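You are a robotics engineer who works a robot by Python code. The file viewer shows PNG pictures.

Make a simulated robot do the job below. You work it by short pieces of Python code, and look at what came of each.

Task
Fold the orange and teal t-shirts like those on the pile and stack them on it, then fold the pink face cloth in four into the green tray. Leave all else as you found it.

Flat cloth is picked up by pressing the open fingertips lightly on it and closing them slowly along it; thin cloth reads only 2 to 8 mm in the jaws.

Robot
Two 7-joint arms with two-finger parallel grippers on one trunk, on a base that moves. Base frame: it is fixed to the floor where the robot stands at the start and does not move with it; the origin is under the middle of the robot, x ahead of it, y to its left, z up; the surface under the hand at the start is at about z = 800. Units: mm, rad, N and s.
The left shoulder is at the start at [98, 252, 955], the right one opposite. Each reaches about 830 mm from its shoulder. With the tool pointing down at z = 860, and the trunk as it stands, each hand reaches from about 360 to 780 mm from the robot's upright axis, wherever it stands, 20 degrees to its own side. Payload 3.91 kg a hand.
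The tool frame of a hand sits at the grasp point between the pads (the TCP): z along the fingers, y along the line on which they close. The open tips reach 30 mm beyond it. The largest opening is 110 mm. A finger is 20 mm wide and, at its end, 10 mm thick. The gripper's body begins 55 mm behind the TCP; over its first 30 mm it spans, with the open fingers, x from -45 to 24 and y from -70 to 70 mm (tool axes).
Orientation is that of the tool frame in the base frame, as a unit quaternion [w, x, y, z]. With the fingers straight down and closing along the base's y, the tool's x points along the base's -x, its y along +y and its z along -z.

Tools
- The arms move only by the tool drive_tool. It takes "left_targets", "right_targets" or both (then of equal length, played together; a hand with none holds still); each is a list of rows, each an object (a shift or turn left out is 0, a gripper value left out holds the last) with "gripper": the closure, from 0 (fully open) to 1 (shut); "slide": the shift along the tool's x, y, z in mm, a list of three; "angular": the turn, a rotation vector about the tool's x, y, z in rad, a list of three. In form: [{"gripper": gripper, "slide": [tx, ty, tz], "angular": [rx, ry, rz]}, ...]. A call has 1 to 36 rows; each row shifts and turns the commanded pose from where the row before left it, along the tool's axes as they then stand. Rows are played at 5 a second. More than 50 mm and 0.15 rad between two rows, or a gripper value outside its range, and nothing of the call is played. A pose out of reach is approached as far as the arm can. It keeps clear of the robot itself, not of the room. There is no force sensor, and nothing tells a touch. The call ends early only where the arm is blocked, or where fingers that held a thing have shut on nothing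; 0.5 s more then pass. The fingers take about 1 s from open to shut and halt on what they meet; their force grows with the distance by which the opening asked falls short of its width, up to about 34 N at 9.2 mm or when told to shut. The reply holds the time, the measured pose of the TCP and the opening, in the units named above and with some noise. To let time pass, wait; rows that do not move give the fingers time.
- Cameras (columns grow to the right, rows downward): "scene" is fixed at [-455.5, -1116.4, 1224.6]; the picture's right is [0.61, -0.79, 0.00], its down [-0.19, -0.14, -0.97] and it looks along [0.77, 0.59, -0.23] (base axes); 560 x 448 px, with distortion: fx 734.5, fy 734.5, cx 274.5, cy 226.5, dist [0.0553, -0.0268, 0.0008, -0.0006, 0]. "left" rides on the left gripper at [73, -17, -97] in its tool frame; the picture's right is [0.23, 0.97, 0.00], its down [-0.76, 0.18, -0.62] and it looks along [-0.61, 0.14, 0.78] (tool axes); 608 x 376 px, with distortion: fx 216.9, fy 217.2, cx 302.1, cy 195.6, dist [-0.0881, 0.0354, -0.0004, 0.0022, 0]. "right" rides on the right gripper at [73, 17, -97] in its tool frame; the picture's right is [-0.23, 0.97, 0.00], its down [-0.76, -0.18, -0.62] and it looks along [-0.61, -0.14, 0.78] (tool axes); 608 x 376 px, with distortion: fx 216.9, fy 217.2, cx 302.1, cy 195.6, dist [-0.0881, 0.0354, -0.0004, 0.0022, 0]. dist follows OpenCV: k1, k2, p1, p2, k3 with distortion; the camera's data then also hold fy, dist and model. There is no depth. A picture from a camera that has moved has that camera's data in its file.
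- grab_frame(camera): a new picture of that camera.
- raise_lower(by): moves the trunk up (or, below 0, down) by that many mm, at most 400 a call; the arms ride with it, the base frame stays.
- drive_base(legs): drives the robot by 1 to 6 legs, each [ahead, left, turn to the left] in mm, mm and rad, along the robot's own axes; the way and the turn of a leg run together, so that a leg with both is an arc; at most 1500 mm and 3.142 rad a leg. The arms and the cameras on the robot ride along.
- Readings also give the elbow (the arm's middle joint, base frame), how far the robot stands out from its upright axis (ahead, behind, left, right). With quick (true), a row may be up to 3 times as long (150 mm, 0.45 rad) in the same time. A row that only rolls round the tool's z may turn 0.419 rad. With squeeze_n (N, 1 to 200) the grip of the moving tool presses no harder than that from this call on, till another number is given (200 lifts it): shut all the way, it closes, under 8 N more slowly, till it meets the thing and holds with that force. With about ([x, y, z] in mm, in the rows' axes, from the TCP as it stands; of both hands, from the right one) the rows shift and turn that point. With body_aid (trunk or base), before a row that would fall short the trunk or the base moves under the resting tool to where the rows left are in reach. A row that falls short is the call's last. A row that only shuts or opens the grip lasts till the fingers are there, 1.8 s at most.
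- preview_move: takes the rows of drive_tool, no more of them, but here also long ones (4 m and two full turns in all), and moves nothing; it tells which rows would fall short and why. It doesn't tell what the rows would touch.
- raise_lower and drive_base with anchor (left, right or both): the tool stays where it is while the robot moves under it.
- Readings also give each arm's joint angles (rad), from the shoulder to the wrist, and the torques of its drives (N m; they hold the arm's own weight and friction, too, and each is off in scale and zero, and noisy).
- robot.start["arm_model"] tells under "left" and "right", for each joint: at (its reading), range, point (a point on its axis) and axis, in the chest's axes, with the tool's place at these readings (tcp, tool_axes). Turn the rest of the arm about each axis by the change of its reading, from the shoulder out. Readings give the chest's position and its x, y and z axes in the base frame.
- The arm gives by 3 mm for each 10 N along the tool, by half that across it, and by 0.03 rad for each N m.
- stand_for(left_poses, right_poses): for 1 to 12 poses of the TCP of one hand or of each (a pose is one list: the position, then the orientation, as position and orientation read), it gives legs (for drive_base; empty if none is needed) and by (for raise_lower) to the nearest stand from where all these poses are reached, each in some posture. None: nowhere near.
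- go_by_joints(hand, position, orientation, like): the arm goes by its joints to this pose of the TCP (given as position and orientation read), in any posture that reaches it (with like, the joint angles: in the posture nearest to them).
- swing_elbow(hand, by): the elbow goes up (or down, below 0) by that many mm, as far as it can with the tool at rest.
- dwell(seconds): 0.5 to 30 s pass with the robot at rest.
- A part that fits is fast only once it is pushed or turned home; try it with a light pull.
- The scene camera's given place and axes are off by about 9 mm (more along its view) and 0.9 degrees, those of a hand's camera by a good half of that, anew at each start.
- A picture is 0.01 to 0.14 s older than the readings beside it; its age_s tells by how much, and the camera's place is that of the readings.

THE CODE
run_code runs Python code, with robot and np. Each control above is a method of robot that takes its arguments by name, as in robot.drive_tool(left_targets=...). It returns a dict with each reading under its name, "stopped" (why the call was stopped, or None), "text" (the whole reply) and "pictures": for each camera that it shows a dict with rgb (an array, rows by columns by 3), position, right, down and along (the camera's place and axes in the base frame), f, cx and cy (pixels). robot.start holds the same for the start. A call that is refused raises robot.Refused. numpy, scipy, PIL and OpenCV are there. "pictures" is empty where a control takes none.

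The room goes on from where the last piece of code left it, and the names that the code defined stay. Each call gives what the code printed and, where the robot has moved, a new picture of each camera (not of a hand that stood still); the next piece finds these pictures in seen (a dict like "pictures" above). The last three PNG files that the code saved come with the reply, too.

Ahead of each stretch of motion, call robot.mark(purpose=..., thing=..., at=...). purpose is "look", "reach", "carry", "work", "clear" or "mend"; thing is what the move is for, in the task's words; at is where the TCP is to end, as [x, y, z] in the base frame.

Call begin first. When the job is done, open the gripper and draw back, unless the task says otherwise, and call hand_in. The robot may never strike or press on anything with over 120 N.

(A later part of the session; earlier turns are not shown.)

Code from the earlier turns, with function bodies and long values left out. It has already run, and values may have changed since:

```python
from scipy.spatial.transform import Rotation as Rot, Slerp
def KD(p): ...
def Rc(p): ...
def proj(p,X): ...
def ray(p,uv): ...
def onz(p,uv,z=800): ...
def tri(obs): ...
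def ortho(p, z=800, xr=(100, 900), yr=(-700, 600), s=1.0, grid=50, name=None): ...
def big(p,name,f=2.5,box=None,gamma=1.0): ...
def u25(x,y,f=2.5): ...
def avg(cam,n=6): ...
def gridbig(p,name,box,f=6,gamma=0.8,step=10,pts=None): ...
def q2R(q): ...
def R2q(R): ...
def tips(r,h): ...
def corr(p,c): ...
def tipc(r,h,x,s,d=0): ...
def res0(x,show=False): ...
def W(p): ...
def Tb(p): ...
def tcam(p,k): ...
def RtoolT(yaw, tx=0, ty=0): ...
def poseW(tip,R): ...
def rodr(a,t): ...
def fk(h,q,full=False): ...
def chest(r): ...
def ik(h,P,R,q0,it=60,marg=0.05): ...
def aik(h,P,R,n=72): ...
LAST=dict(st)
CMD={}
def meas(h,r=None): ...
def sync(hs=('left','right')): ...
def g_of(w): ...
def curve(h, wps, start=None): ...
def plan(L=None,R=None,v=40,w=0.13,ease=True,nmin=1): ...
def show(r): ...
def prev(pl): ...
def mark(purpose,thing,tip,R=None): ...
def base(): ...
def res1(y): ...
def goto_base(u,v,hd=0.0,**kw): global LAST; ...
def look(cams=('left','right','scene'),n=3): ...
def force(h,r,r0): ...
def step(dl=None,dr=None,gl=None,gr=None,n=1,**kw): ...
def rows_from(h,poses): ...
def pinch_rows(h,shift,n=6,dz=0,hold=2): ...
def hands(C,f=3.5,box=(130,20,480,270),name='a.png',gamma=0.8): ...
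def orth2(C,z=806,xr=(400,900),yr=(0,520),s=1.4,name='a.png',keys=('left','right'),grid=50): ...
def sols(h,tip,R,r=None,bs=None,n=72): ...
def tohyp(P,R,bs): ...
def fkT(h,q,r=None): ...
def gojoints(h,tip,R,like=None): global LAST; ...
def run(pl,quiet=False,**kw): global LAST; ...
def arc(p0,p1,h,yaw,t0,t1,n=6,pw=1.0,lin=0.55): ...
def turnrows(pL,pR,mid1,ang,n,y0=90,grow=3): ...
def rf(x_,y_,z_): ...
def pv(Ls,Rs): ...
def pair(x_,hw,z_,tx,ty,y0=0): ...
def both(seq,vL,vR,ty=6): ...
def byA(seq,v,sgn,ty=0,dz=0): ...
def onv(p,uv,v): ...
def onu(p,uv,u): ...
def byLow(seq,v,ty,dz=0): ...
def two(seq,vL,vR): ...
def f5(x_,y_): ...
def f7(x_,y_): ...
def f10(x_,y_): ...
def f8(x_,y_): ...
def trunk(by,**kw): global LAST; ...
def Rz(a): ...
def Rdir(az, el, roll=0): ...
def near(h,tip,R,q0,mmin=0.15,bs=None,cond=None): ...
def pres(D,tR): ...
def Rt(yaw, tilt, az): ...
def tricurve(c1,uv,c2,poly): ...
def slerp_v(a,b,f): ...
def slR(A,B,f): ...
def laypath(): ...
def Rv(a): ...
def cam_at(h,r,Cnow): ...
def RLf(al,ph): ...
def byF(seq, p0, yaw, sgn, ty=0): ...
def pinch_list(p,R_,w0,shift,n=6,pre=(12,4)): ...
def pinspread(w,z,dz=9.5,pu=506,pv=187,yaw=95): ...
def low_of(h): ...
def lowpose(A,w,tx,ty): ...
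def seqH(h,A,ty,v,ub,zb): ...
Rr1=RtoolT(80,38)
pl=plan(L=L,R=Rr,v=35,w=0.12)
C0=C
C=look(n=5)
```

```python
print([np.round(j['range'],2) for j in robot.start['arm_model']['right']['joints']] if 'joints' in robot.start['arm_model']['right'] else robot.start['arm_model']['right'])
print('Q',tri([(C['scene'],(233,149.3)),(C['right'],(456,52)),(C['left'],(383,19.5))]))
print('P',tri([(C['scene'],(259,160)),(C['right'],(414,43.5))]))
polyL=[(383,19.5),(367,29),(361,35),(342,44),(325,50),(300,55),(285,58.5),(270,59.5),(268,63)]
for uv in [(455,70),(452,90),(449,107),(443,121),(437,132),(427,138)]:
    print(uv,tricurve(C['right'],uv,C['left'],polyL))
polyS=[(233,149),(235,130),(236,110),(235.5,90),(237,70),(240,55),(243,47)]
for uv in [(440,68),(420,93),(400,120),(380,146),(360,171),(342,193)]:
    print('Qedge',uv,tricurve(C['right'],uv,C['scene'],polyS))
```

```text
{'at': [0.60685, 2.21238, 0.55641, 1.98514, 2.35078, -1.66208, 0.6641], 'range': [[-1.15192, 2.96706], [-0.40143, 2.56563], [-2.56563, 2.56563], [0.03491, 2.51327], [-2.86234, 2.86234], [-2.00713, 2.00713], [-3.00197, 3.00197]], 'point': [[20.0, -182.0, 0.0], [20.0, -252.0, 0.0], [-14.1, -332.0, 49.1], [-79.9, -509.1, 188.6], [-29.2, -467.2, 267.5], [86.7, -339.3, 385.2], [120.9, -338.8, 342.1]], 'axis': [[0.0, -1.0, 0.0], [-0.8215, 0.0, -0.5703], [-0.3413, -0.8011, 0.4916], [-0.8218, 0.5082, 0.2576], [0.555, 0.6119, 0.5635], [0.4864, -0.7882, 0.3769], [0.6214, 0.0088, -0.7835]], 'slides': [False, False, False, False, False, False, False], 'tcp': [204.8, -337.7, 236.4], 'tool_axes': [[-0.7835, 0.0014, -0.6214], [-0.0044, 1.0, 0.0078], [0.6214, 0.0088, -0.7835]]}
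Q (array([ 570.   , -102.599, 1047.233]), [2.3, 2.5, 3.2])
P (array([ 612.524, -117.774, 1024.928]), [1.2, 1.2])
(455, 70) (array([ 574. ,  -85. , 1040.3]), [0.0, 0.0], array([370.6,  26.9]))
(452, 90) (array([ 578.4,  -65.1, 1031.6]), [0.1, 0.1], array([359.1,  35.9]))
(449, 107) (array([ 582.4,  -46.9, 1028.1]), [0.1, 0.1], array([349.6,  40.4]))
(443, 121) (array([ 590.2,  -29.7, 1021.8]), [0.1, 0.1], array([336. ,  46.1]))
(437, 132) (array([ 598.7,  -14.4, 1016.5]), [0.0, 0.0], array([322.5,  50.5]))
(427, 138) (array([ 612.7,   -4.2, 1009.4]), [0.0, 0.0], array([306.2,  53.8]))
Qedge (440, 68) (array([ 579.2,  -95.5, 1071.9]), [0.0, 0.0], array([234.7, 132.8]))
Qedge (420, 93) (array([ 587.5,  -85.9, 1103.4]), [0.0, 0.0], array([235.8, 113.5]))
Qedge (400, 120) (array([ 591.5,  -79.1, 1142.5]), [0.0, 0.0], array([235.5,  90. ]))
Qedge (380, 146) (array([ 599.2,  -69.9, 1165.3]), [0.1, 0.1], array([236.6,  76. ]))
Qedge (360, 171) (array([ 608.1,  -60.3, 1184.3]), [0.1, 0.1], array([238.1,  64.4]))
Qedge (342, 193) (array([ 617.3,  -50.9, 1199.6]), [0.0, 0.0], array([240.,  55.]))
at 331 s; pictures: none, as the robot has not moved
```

```python
qR=np.array(LAST['right_joint angles']);qL=np.array(LAST['left_joint angles'])
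for tip in [(640,-100,1140),(680,-100,1140),(680,-140,1140),(600,-140,1140)]:
  for yaw in (-15,-35,-55):
    s=''
    for tx,ty in [(38,0),(20,0),(0,0),(20,-15),(20,15)]:
        q,m=near('right',tip,RtoolT(yaw,tx,ty),qR,mmin=0.05)
        s+=f' | {tx},{ty}: '+('-' if q is None else f'{m:.2f} d{np.linalg.norm(q-qR):.1f}')
    print(tip,yaw,s)
print(RtoolT(0,0,15)[:,2],RtoolT(0,15,0)[:,2])
for tip in [(600,-60,970),(640,-60,970),(680,-60,970),(640,-100,970),(680,-20,970)]:
    s=''
    for az in (-15,-25,-35,-45,-55):
        q,m=near('left',tip,Rdir(az,19),qL,mmin=0.05)
        s+=f' | {az}: '+('-' if q is None else f'{m:.2f} d{np.linalg.norm(q-qL):.1f}')
    print(tip,s)
```

```text
(640, -100, 1140) -15  | 38,0: - | 20,0: 0.06 d1.8 | 0,0: 0.21 d1.5 | 20,-15: 0.09 d1.5 | 20,15: -
(640, -100, 1140) -35  | 38,0: - | 20,0: - | 0,0: 0.21 d1.8 | 20,-15: 0.07 d1.8 | 20,15: -
(640, -100, 1140) -55  | 38,0: - | 20,0: - | 0,0: 0.25 d2.1 | 20,-15: - | 20,15: -
(680, -100, 1140) -15  | 38,0: - | 20,0: - | 0,0: 0.15 d1.5 | 20,-15: 0.07 d1.5 | 20,15: -
(680, -100, 1140) -35  | 38,0: - | 20,0: - | 0,0: 0.15 d1.8 | 20,-15: - | 20,15: -
(680, -100, 1140) -55  | 38,0: - | 20,0: - | 0,0: 0.15 d2.1 | 20,-15: - | 20,15: -
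(680, -140, 1140) -15  | 38,0: - | 20,0: - | 0,0: 0.14 d1.4 | 20,-15: 0.07 d1.4 | 20,15: -
(680, -140, 1140) -35  | 38,0: - | 20,0: - | 0,0: 0.17 d1.7 | 20,-15: 0.05 d1.8 | 20,15: -
(680, -140, 1140) -55  | 38,0: - | 20,0: - | 0,0: 0.17 d2.0 | 20,-15: - | 20,15: -
(600, -140, 1140) -15  | 38,0: - | 20,0: 0.06 d1.5 | 0,0: 0.26 d1.5 | 20,-15: 0.13 d1.5 | 20,15: -
(600, -140, 1140) -35  | 38,0: - | 20,0: 0.08 d1.9 | 0,0: 0.31 d1.8 | 20,-15: 0.05 d1.8 | 20,15: -
(600, -140, 1140) -55  | 38,0: - | 20,0: 0.06 d2.2 | 0,0: 0.29 d2.2 | 20,-15: 0.07 d2.1 | 20,15: 0.05 d2.4
[-0.259  0.    -0.966] [ 0.    -0.259 -0.966]
(600, -60, 970)  | -15: 0.32 d2.3 | -25: 0.28 d2.1 | -35: 0.28 d1.9 | -45: 0.32 d1.7 | -55: 0.39 d1.6
(640, -60, 970)  | -15: 0.43 d2.3 | -25: 0.41 d2.1 | -35: 0.41 d1.9 | -45: 0.46 d1.7 | -55: 0.54 d1.6
(680, -60, 970)  | -15: 0.56 d2.2 | -25: 0.54 d2.0 | -35: 0.55 d1.9 | -45: 0.61 d1.7 | -55: 0.50 d1.5
(640, -100, 970)  | -15: 0.53 d2.4 | -25: 0.48 d2.2 | -35: 0.48 d2.0 | -45: 0.51 d1.8 | -55: 0.58 d1.7
(680, -20, 970)  | -15: 0.49 d2.1 | -25: 0.48 d1.9 | -35: 0.51 d1.8 | -45: 0.54 d1.6 | -55: 0.50 d1.4
at 331 s; pictures: none, as the robot has not moved
```

```python
Rr2=RtoolT(-25,0,-3)
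RL2=Rdir(-33,19,0)
L=[((565,70,990),slR(CMD['left'][1],RL2,0.55),None),((590,5,975),RL2,g_of(44))]
Rr=[((648,-97,1165),slR(CMD['right'][1],Rr2,0.55),None),((665,-110,1130),Rr2,None)]
pl=plan(L=L,R=Rr,v=30,w=0.11)
p_=prev(pl);print(len(pl['left']))
print(near('left',(590,5,975),RL2,qL,mmin=0.05),near('right',(665,-110,1130),Rr2,qR,mmin=0.05))
```

```text
preview: every row is in reach
19
(array([ 1.846,  0.82 , -1.688,  2.356,  0.059, -0.992, -1.686]), np.float64(0.1573936168579695)) (array([ 2.482,  0.117, -1.662,  0.964,  1.903, -1.771,  1.288]), np.float64(0.23598880523528964))
at 331 s; pictures: scene
```

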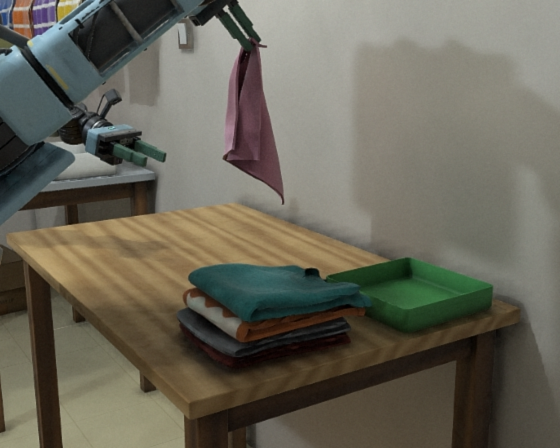

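```python
mark('reach','pink face cloth',(590,5,975),RL2)
r=run(pl)
robot.dwell(seconds=1.5)
C=look()
hands(C,f=1.6,box=(0,0,608,376),name='a.png')
big(C['scene'],'b.png',f=3.5,box=(150,0,430,300))
```

```text
t=335.0 stopped=None
 left: tip [590.1   6.  976.7] err [0.1 1.  1.7] ang 0.003 w 43.9 q [ 0.79  0.3  -0.49  2.36 -2.86  1.21  0.24] tq [10.9 -0.5  2.3  3.8 -0.3 -0.8  0. ]
 right: tip [ 665.6 -109.8 1131.4] err [0.6 0.2 1.4] ang 0.005 w 7.9 q [ 2.46  0.12 -1.6   0.96  1.85 -1.8   1.3 ] tq [18.8  2.6  5.4 -1.6  0.   0.   0.2]
at 337 s; pictures: scene, right, left, a.png, b.png
```

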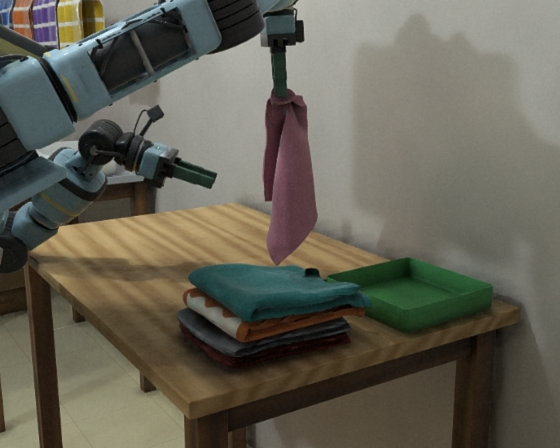

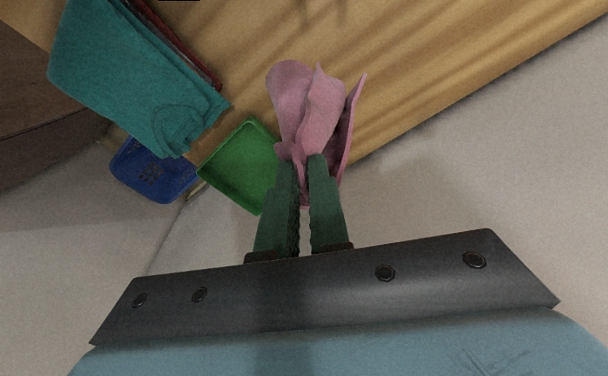

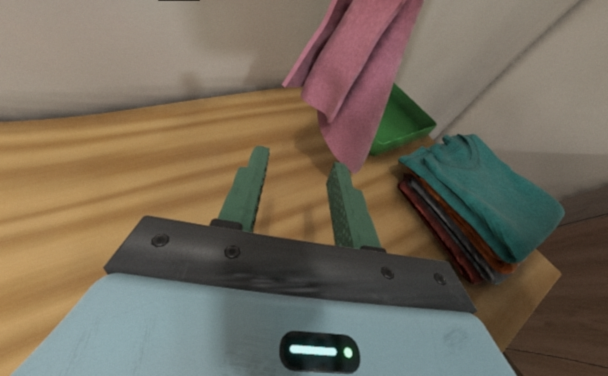

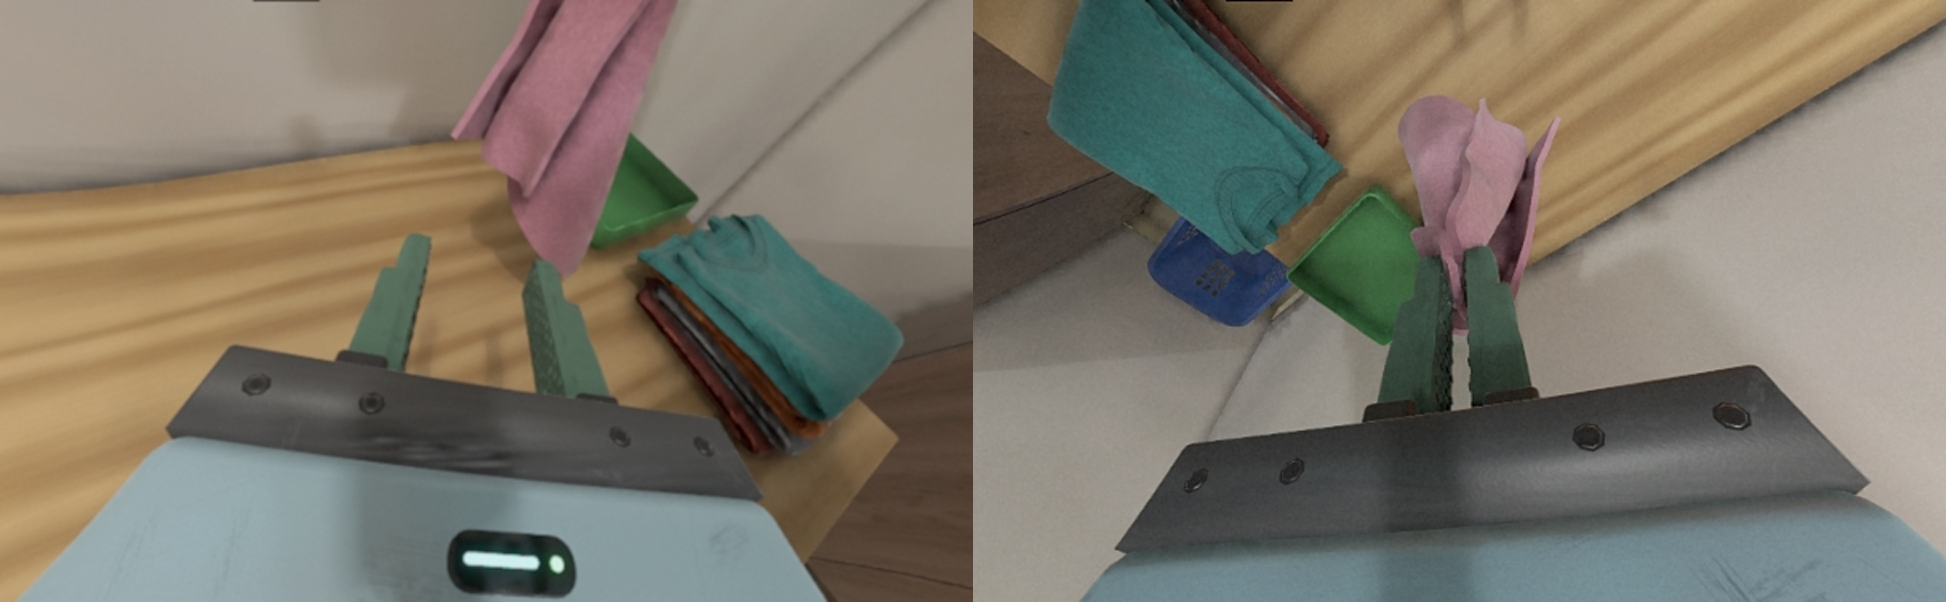

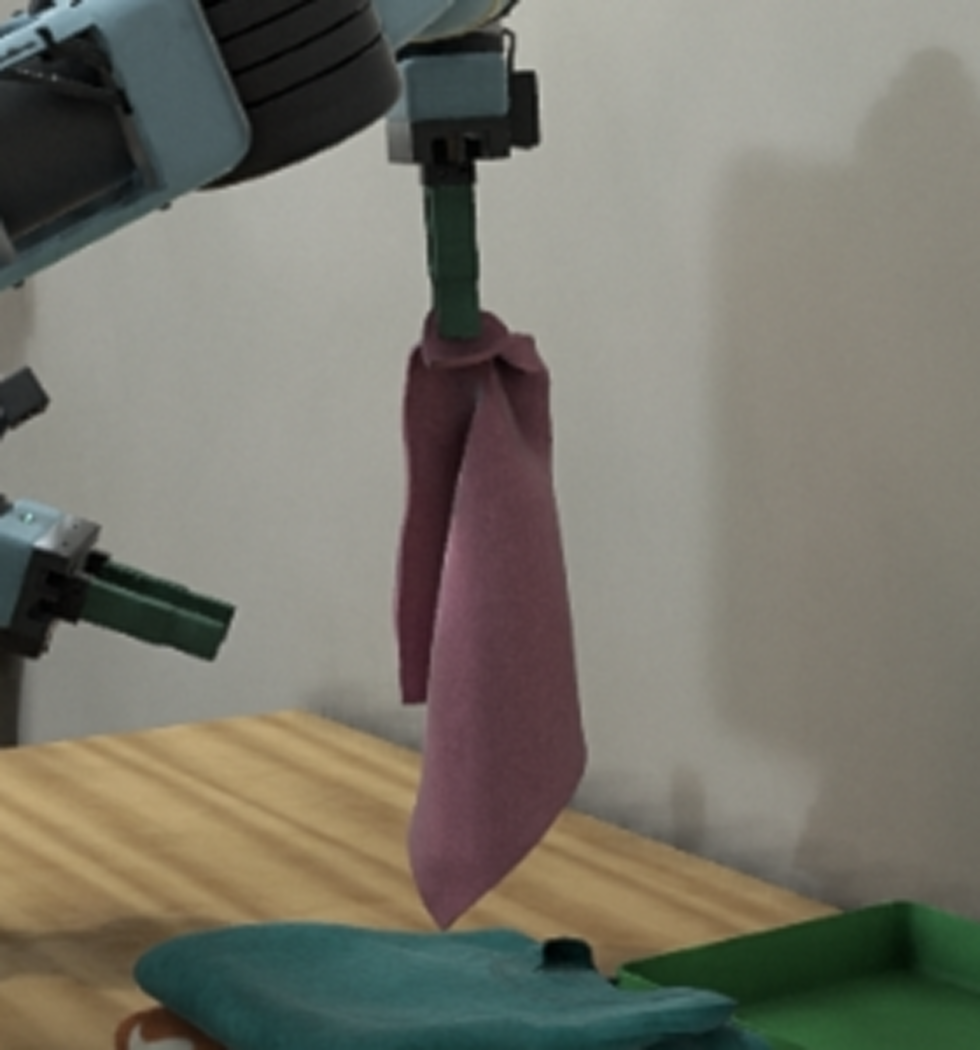

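```python
C=look(n=5)
gridbig(C['right'],'b.png',(250,50,390,220),f=7,gamma=0.8)
gridbig(C['left'],'c.png',(260,0,430,180),f=7,gamma=0.8)
```

```text
at 337 s; pictures: b.png, c.png
```

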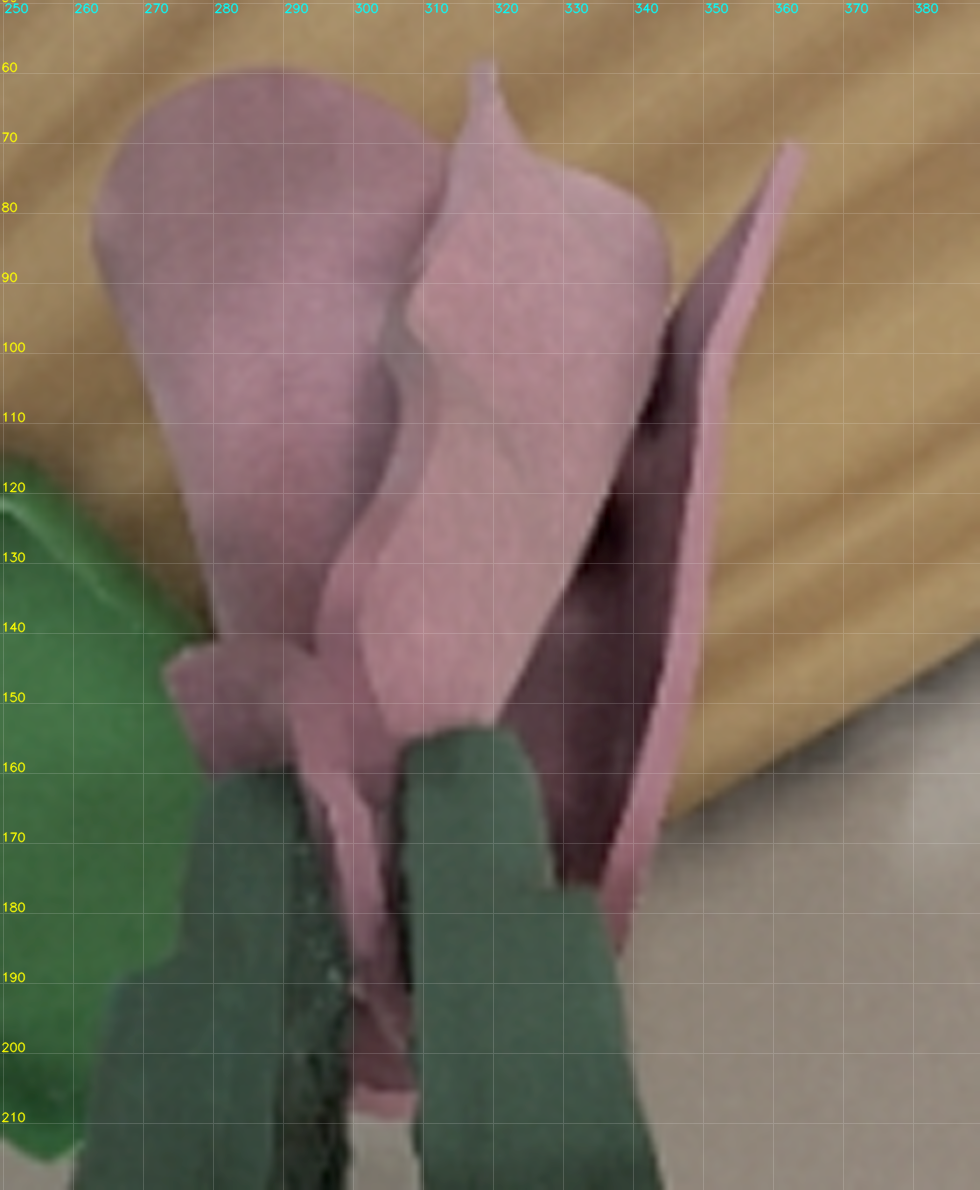

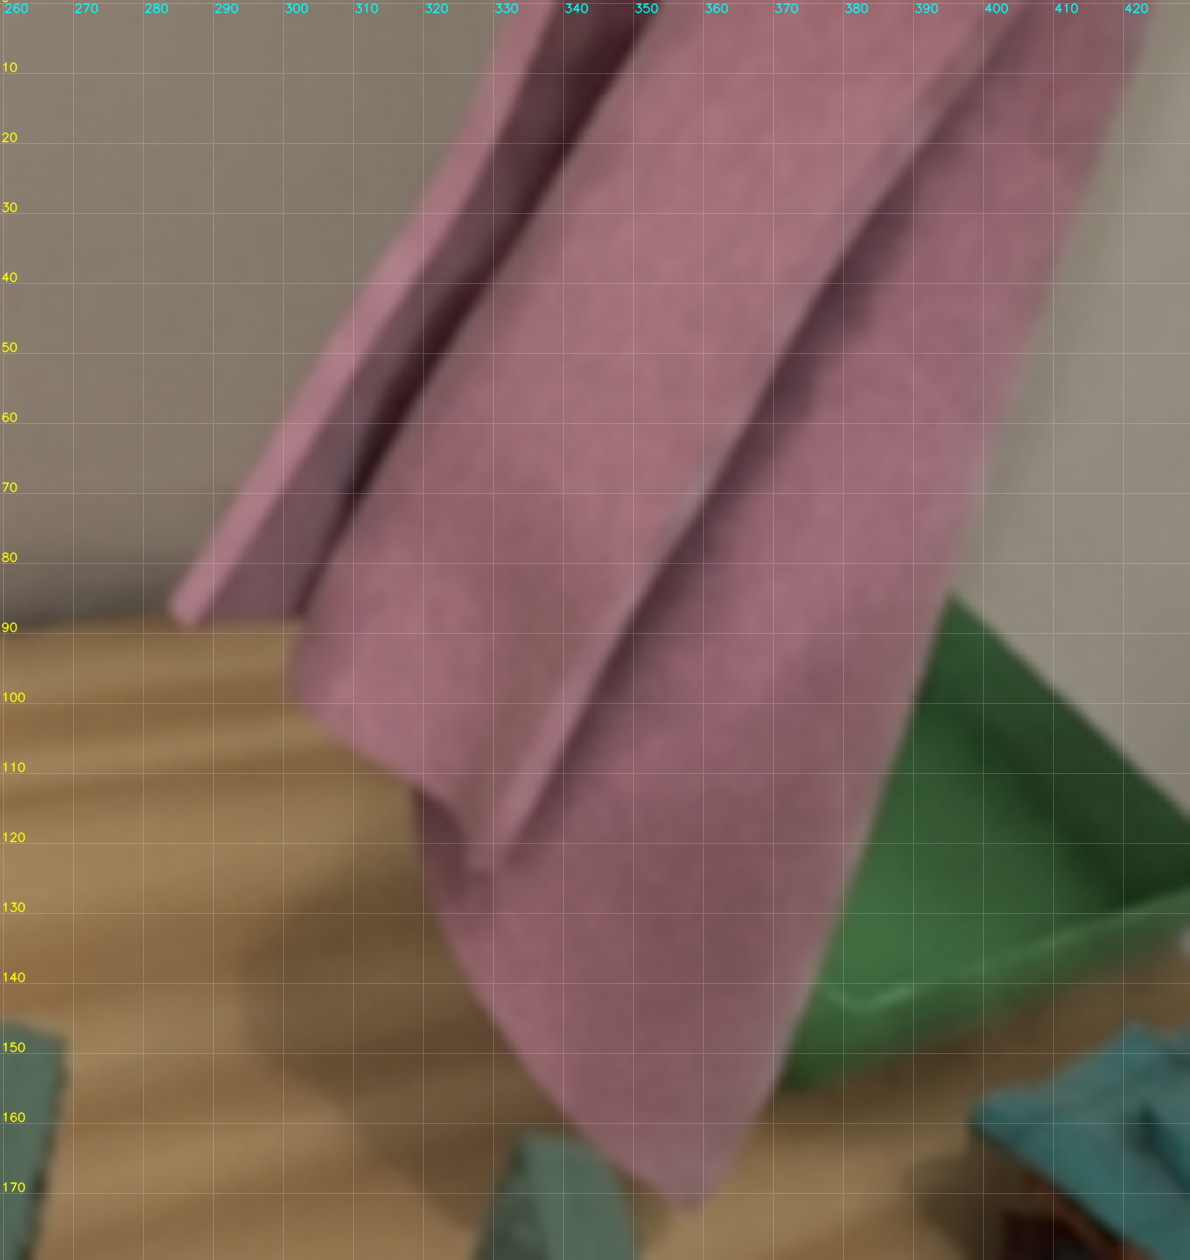

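```python
Qc=tri([(C['right'],(363,70)),(C['left'],(285.5,88))]);print('Q',Qc)
print('P',tri([(C['right'],(318.5,58.5)),(C['left'],(328.5,124))]))
polyQ=[(285.5,88),(297,70),(309,50),(322,30),(331,13),(336,0)]
for uv in [(360,79),(356,90),(352,100),(350.5,115)]:
    print('Qedge',uv,tricurve(C['right'],uv,C['left'],polyQ))
polyR=[(287,89),(295,88.5),(303,88)]
for uv in [(355,80),(350,87),(346,93)]:
    print('Redge',uv,tricurve(C['right'],uv,C['left'],polyR))
polyB=[(325,117),(319,112),(310,107),(303,101),(301,95),(303,88)]
for uv in [(325,71),(334,74),(342,79),(345,88)]:
    print('bulge',uv,tricurve(C['right'],uv,C['left'],polyB))
```

```text
Q (array([687.557, -34.492, 965.878]), [0.6, 0.6])
P (array([648.399, -70.177, 946.195]), [0.1, 0.1])
Qedge (360, 79) (array([ 682.5,  -45. , 1001. ]), [0.0, 0.0], array([306.,  55.]))
Qedge (356, 90) (array([ 683.5,  -54.5, 1018.6]), [0.0, 0.0], array([320.,  33.]))
Qedge (352, 100) (array([ 690.9,  -62.1, 1017. ]), [0.8, 0.8], array([321.7,  30.5]))
Qedge (350.5, 115) (array([ 707.6,  -72.5, 1006.9]), [0.0, 0.0], array([319.1,  34.5]))
Redge (355, 80) (array([692.6, -47.7, 960.9]), [0.0, 0.0], array([294.2,  88.6]))
Redge (350, 87) (array([697.1, -56.7, 957.3]), [0.0, 0.0], array([298.8,  88.3]))
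Redge (346, 93) (array([701.5, -64.6, 954. ]), [0.0, 0.0], array([302.4,  88. ]))
bulge (325, 71) (array([665. , -71.8, 945.4]), [0.0, 0.0], array([321.7, 114.2]))
bulge (334, 74) (array([674.5, -64.7, 947. ]), [0.0, 0.0], array([312.5, 108.4]))
bulge (342, 79) (array([685.5, -59.8, 947.8]), [0.0, 0.0], array([304.2, 102. ]))
bulge (345, 88) (array([697.4, -62.4, 947.5]), [0.0, 0.0], array([301.2,  95.4]))
at 337 s; pictures: none, as the robot has not moved
```

```python
Q0=Qc[0]
z_=np.array([14,-30,-11.]);z_/=np.linalg.norm(z_)
x_=np.array([-4,-20,52.]);x_-=z_*(x_@z_);x_/=np.linalg.norm(x_)
RL3=np.c_[x_,np.cross(z_,x_),z_]
print(RL3.round(2),np.degrees(Rot.from_matrix(Rdir(-65,18.4).T@RL3).as_rotvec()).round(1))
RL3=slR(RL3,Rdir(-60,18.4),0.3)
tipA=Q0-14*RL3[:,2]+13*RL3[:,0]
qL=np.array(LAST['left_joint angles'])
print(tipA,near('left',tipA,RL3,qL,mmin=0.05))
L=[(tipA-30*RL3[:,2]+[-12,0,0],slR(CMD['left'][1],RL3,0.8),None),(tipA,RL3,g_of(34))]
pl=plan(L=L,v=25,w=0.1)
p_=prev(pl);print(len(pl['left']))
if 'every row' in p_['text']:
    mark('reach','pink face cloth',tipA,RL3)
    r=run(pl)
    C=look(n=5)
    gridbig(C['right'],'b.png',(280,0,420,170),f=7,gamma=0.8)
    gridbig(C['left'],'c.png',(230,20,420,200),f=6,gamma=0.8)
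```

```text
[[-0.07 -0.91  0.4 ]
 [-0.37 -0.35 -0.86]
 [ 0.93 -0.21 -0.32]] [ 0.   0.  12.5]
[681.653 -27.084 982.469] (array([ 1.087,  0.221, -0.332,  1.742, -2.001,  1.152, -0.694]), np.float64(0.6220453305911984))
preview: every row is in reach
8
t=339.1 stopped=None
 left: tip [681.2 -26.9 984.3] err [-0.4  0.1  1.9] ang 0.005 w 33.8 q [ 1.19  0.42 -0.57  1.74 -1.87  0.94 -0.59] tq [18.5  0.4  5.2  3.2  0.2 -0.8  0.1]
 right: tip [ 665.4 -110.1 1131.1] err [ 0.4 -0.1  1.1] ang 0.002 w 7.9 q [ 2.46  0.12 -1.61  0.96  1.85 -1.8   1.3 ] tq [19.6  2.6  5.5 -2.3  0.1 -0.   0.2]
at 339 s; pictures: scene, left, b.png, c.png
```

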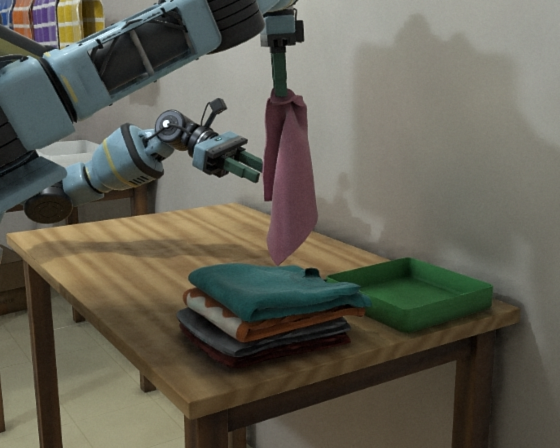

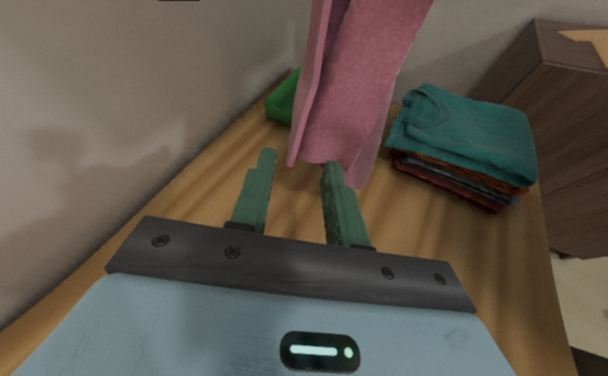

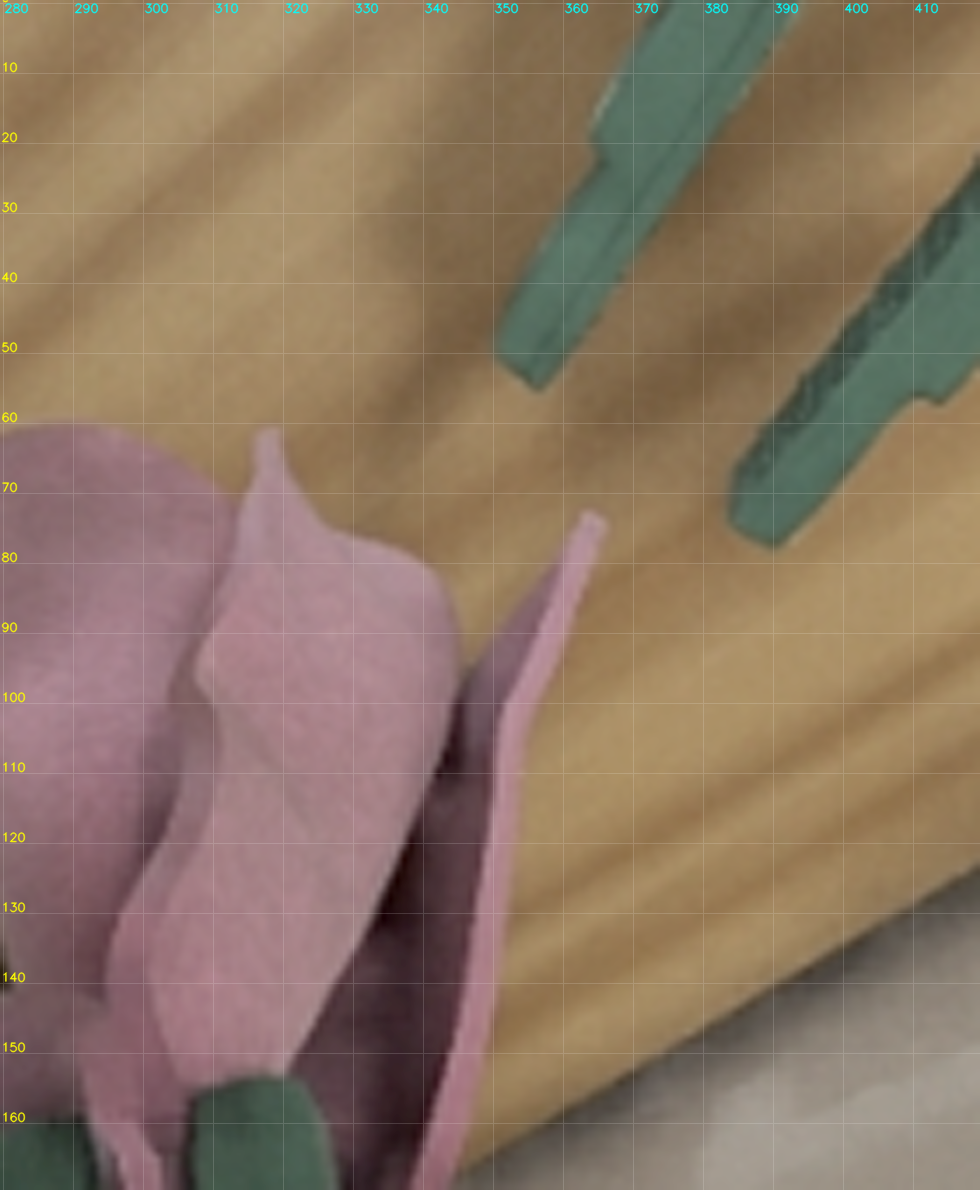

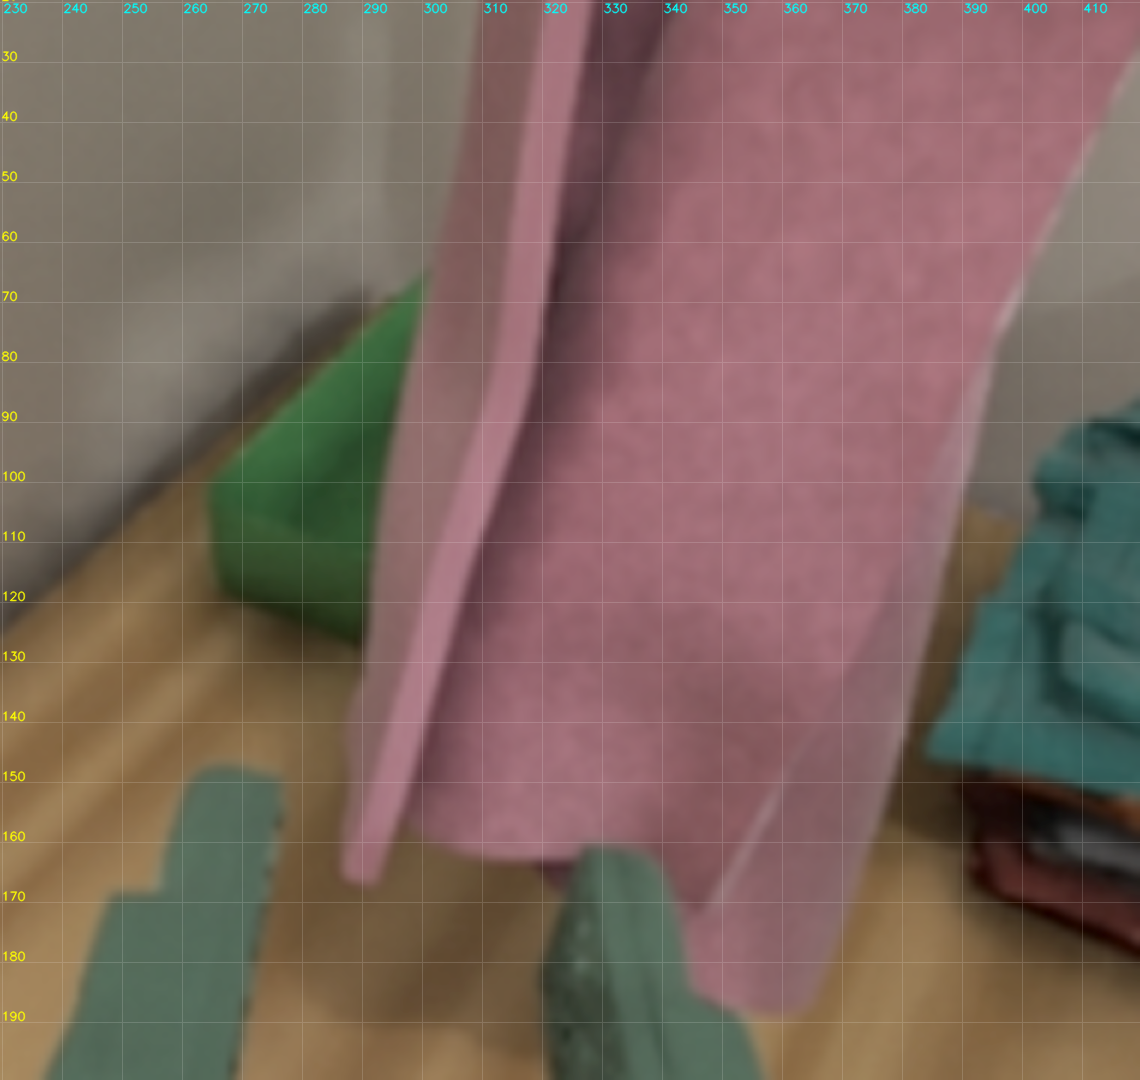

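```python
Qc=tri([(C['right'],(364.5,73.5)),(C['left'],(290,166.5))]);print(Qc)
t,R_=meas('left')
print('Q in tool',(R_.T@(Qc[0]-t)).round(1))
f1=tri([(C['right'],(356.5,55.5)),(C['left'],(327,161))]);print('finger',f1,(R_.T@(f1[0]-t)).round(1))
f2=tri([(C['right'],(383.5,74)),(C['left'],(277,149))]);print('finger',f2,(R_.T@(f2[0]-t)).round(1))
for uv in [(334,77),(341,81),(345,90)]:
    b_=tricurve(C['right'],uv,C['left'],[(335,163),(315,163),(305,161),(298,156),(297,150)]);print(b_,(R_.T@(b_[0]-t)).round(1))
```

```text
(array([691.818, -35.416, 966.642]), [0.7, 0.7])
Q in tool [-13.6  -3.6  17.3]
finger (array([664.228, -36.042, 988.989]), [0.7, 0.7]) [ 7.5 18.3 -0.9]
finger (array([695.379, -21.969, 995.7  ]), [0.6, 0.6]) [  8.9 -16.5  -1.8]
(array([676.3, -66.7, 950.3]), [0.1, 0.1], array([321.5, 163. ])) [-18.   25.3  42.4]
(array([685.8, -62.2, 950.3]), [0.0, 0.0], array([310., 162.])) [-19.6  14.9  42.6]
(array([698.9, -63.8, 949. ]), [0.0, 0.0], array([298.2, 156.1])) [-20.3   3.9  49.9]
at 339 s; pictures: none, as the robot has not moved
```

```python
tipB=CMD['left'][0]+RL3@np.array([-0.5,-4,39.])
mark('reach','pink face cloth',tipB,RL3)
pl=plan(L=[(tipB,RL3,g_of(30))],v=14)
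pl['left']+= [(tipB,RL3,1.0)]
r=run(pl)
C=look(n=3)
hands(C,f=3,box=(200,0,480,260),name='a.png')
big(C['scene'],'b.png',f=3.5,box=(150,0,430,300))
```

```text
t=341.0 stopped=None
 left: tip [701.6 -58.4 971.9] err [-0.2  0.   1.6] ang 0.005 w 2.9 q [ 1.23  0.33 -0.61  1.62 -1.9   0.9  -0.63] tq [18.6 -0.4  5.2  3.8  0.3 -0.8  0. ]
 right: tip [ 665.5 -110.  1131.1] err [ 0.5 -0.   1.1] ang 0.004 w 7.9 q [ 2.46  0.12 -1.6   0.96  1.85 -1.8   1.3 ] tq [19.4  2.7  5.3 -2.1  0.1 -0.   0.2]
at 341 s; pictures: scene, left, a.png, b.png
```

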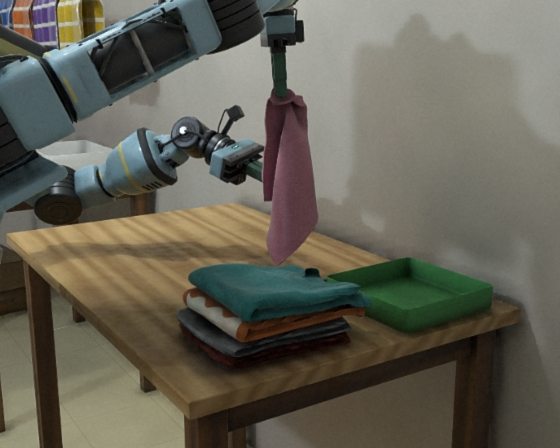

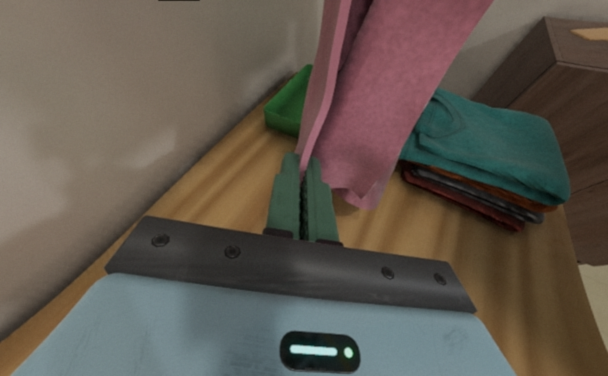

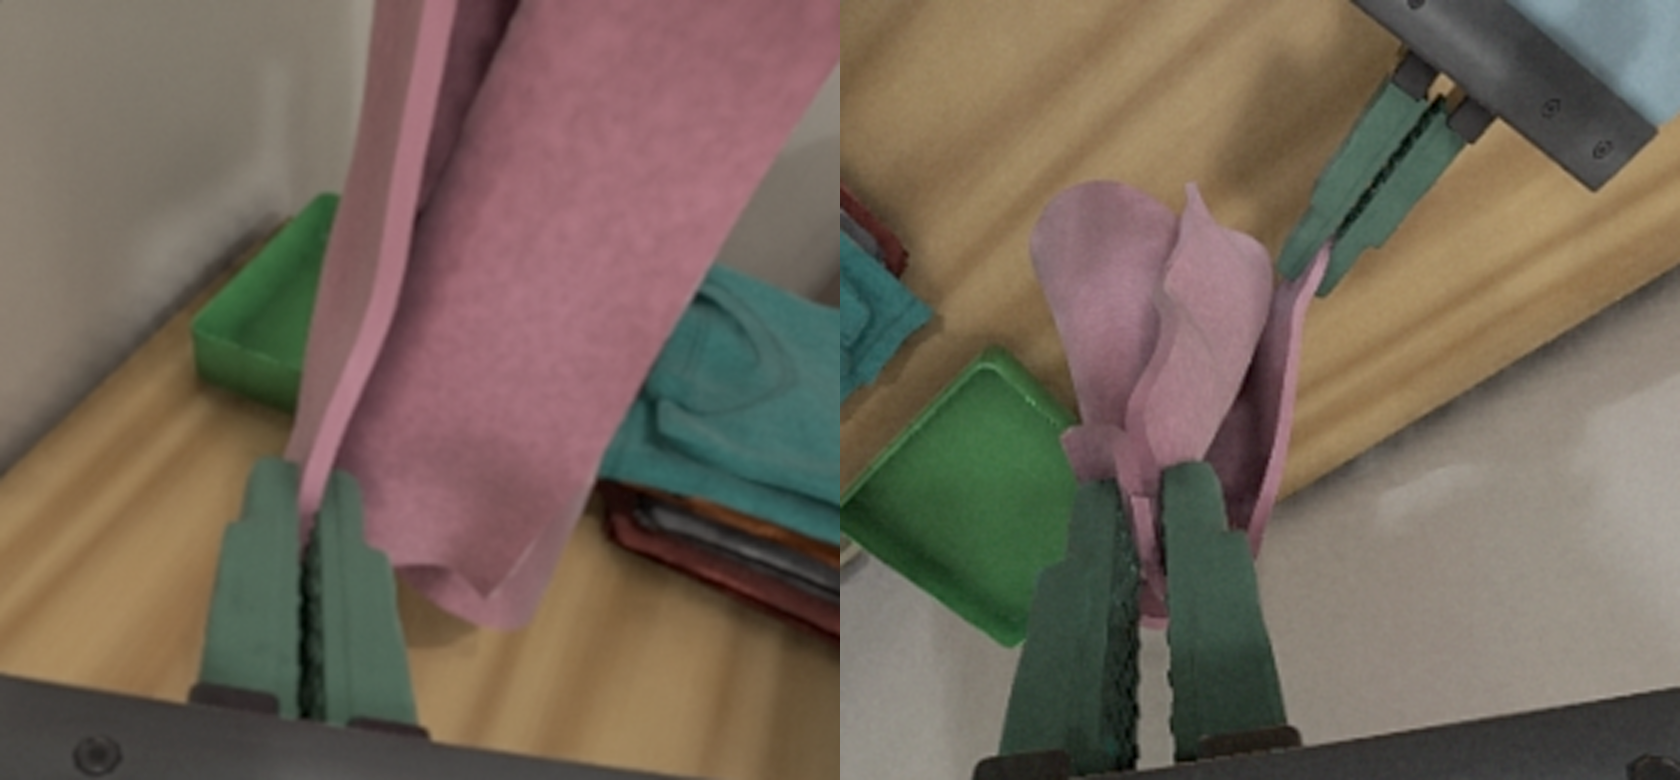

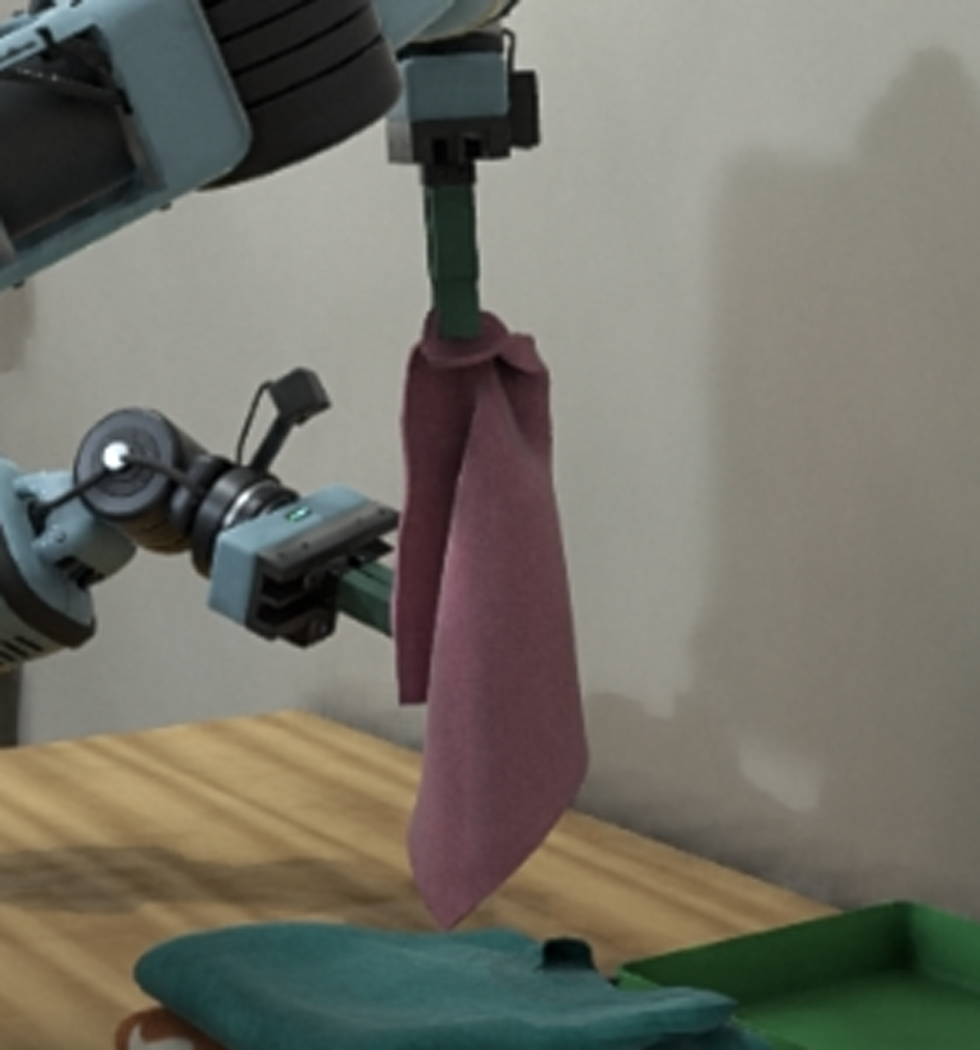

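```python
RLs=RtoolT(90,0,3);RRs=RtoolT(90,0,0)
L=[((682,12,1020),slR(CMD['left'][1],RLs,0.5),None),((650,55,1080),RLs,None)]
Rr=[((658,-130,1095),slR(CMD['right'][1],RRs,0.5),None),((650,-140,1042),RRs,None)]
pl=plan(L=L,R=Rr,v=25,w=0.12)
print([round(np.linalg.norm(a[0]-b[0])) for a,b in zip(pl['left'],pl['right'])])
p_=prev(pl);print(len(pl['left']))
if 'every row' in p_['text']:
    mark('work','pink face cloth',(650,-140,1042),RRs)
    r=run(pl)
    robot.dwell(seconds=1.0)
    C=look(n=3)
    hands(C,f=1.6,box=(0,0,608,376),name='a.png')
    big(C['scene'],'b.png',f=3.5,box=(120,30,400,330))
```

```text
[170, 167, 164, 162, 161, 160, 161, 161, 162, 164, 166, 170, 173, 178, 183, 189, 195, 199]
preview: every row is in reach
18
t=345.8 stopped=None
 left: tip [ 649.6   54.7 1082. ] err [-0.4 -0.3  2. ] ang 0.007 w 2.9 q [ 2.19  0.34 -1.28  1.26 -1.51  1.89 -0.61] tq [21.7 -0.4  6.8 -1.8 -0.1  0.1 -0. ]
 right: tip [ 650.5 -140.1 1043.1] err [ 0.5 -0.1  1.1] ang 0.009 w 7.9 q [ 2.26  0.3  -1.53  1.25  1.74 -1.74 -0.6 ] tq [19.3  1.4  7.  -0.9  0.1 -0.1  0.2]
at 347 s; pictures: scene, right, left, a.png, b.png
```

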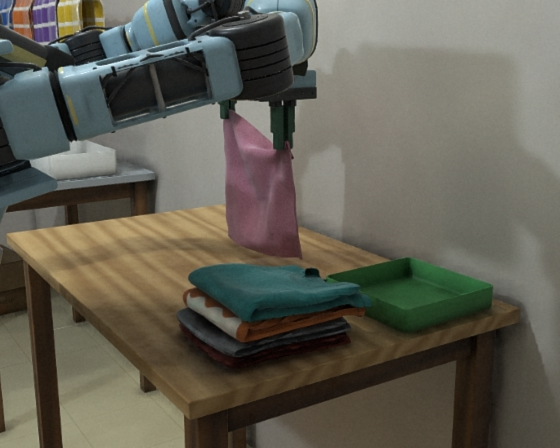

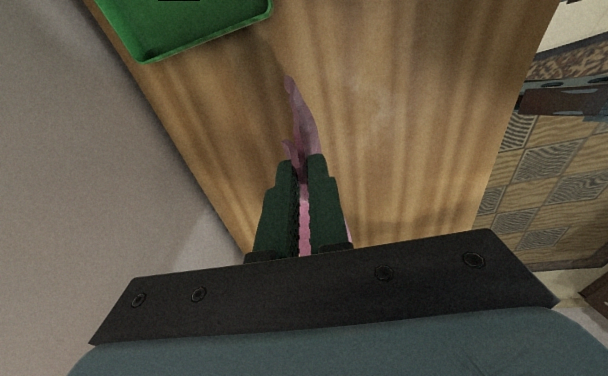

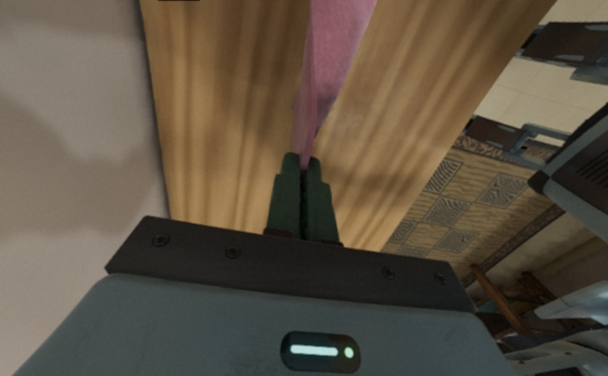

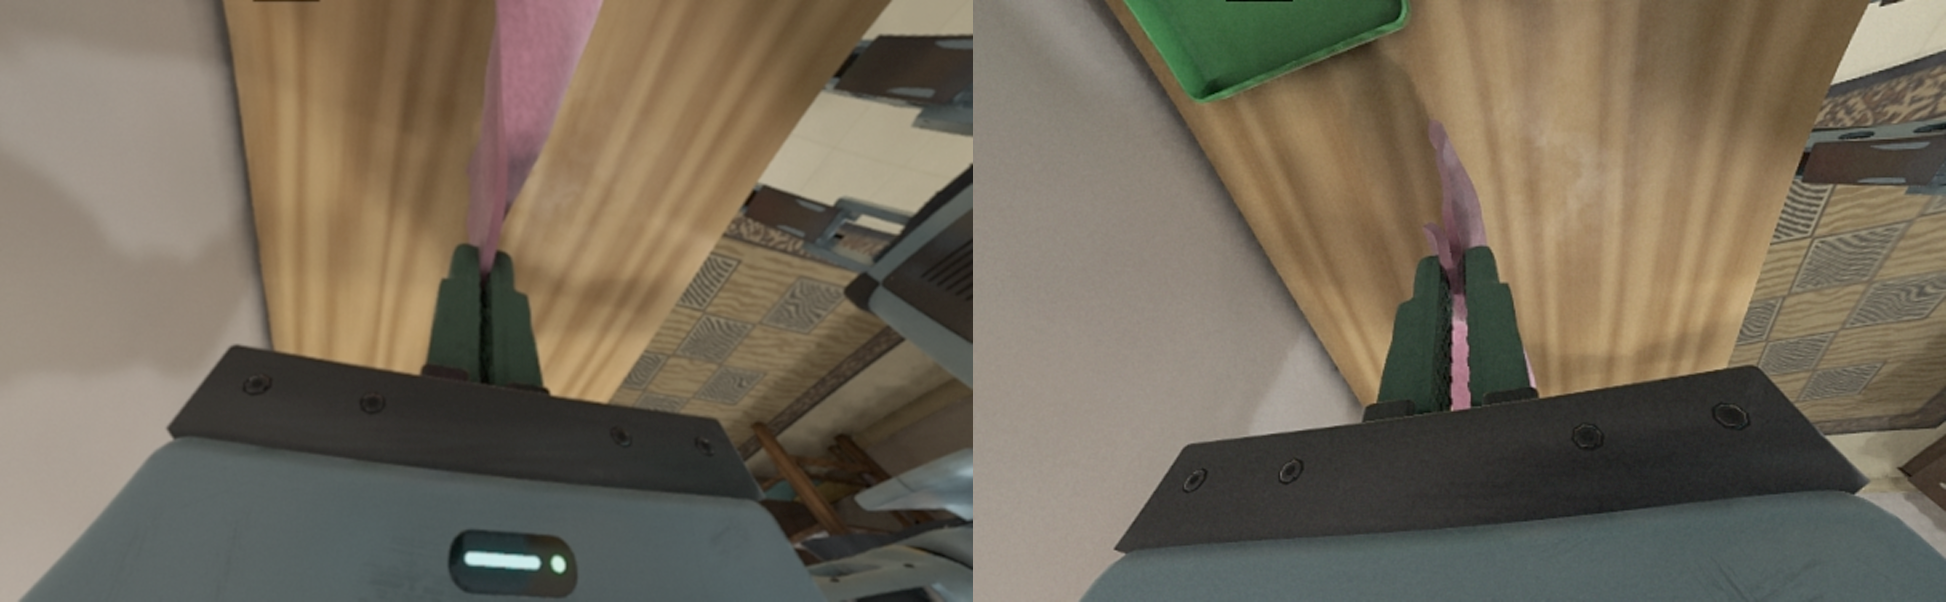

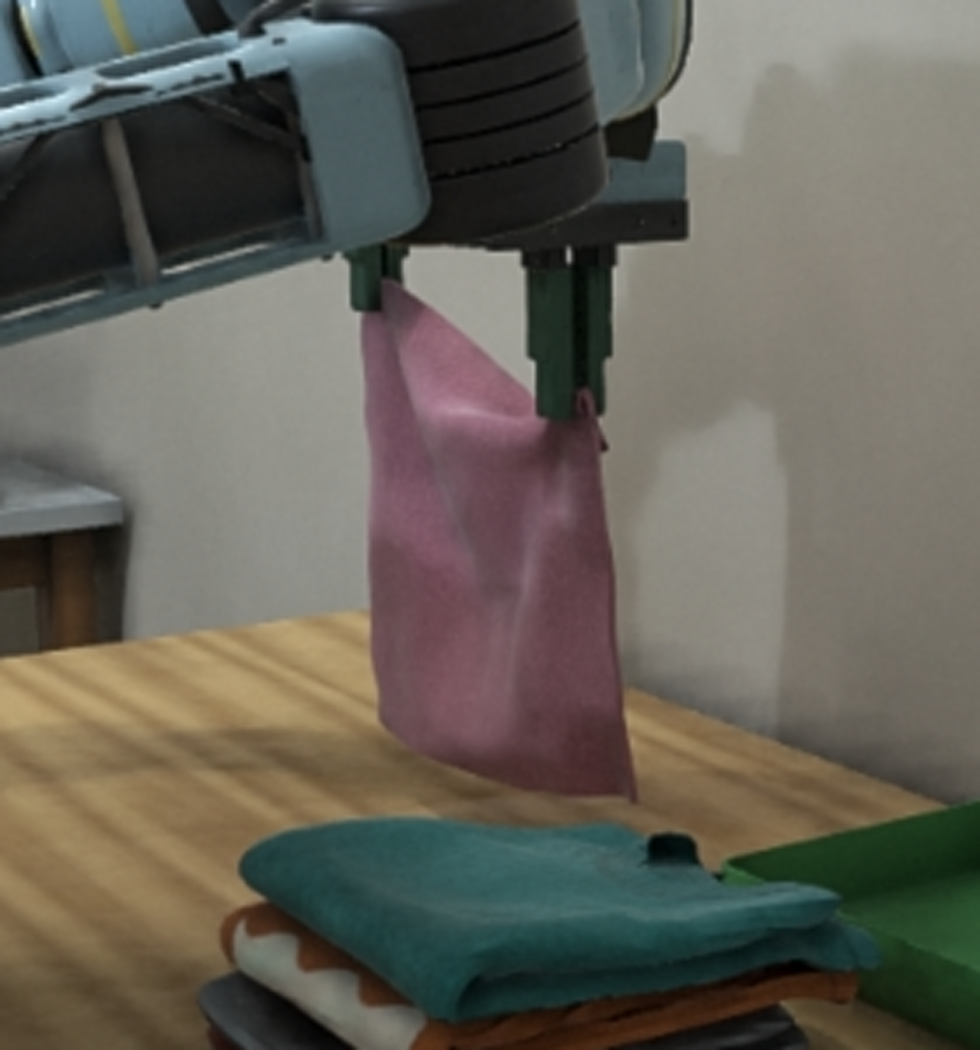

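```python
C=look(n=6)
gridbig(C['scene'],'a.png',(205,95,320,270),f=7,gamma=0.75)
gridbig(C['right'],'b.png',(260,60,350,200),f=7,gamma=0.8)
gridbig(C['left'],'c.png',(260,0,390,180),f=6,gamma=0.8)
```

```text
at 348 s; pictures: a.png, b.png, c.png
```

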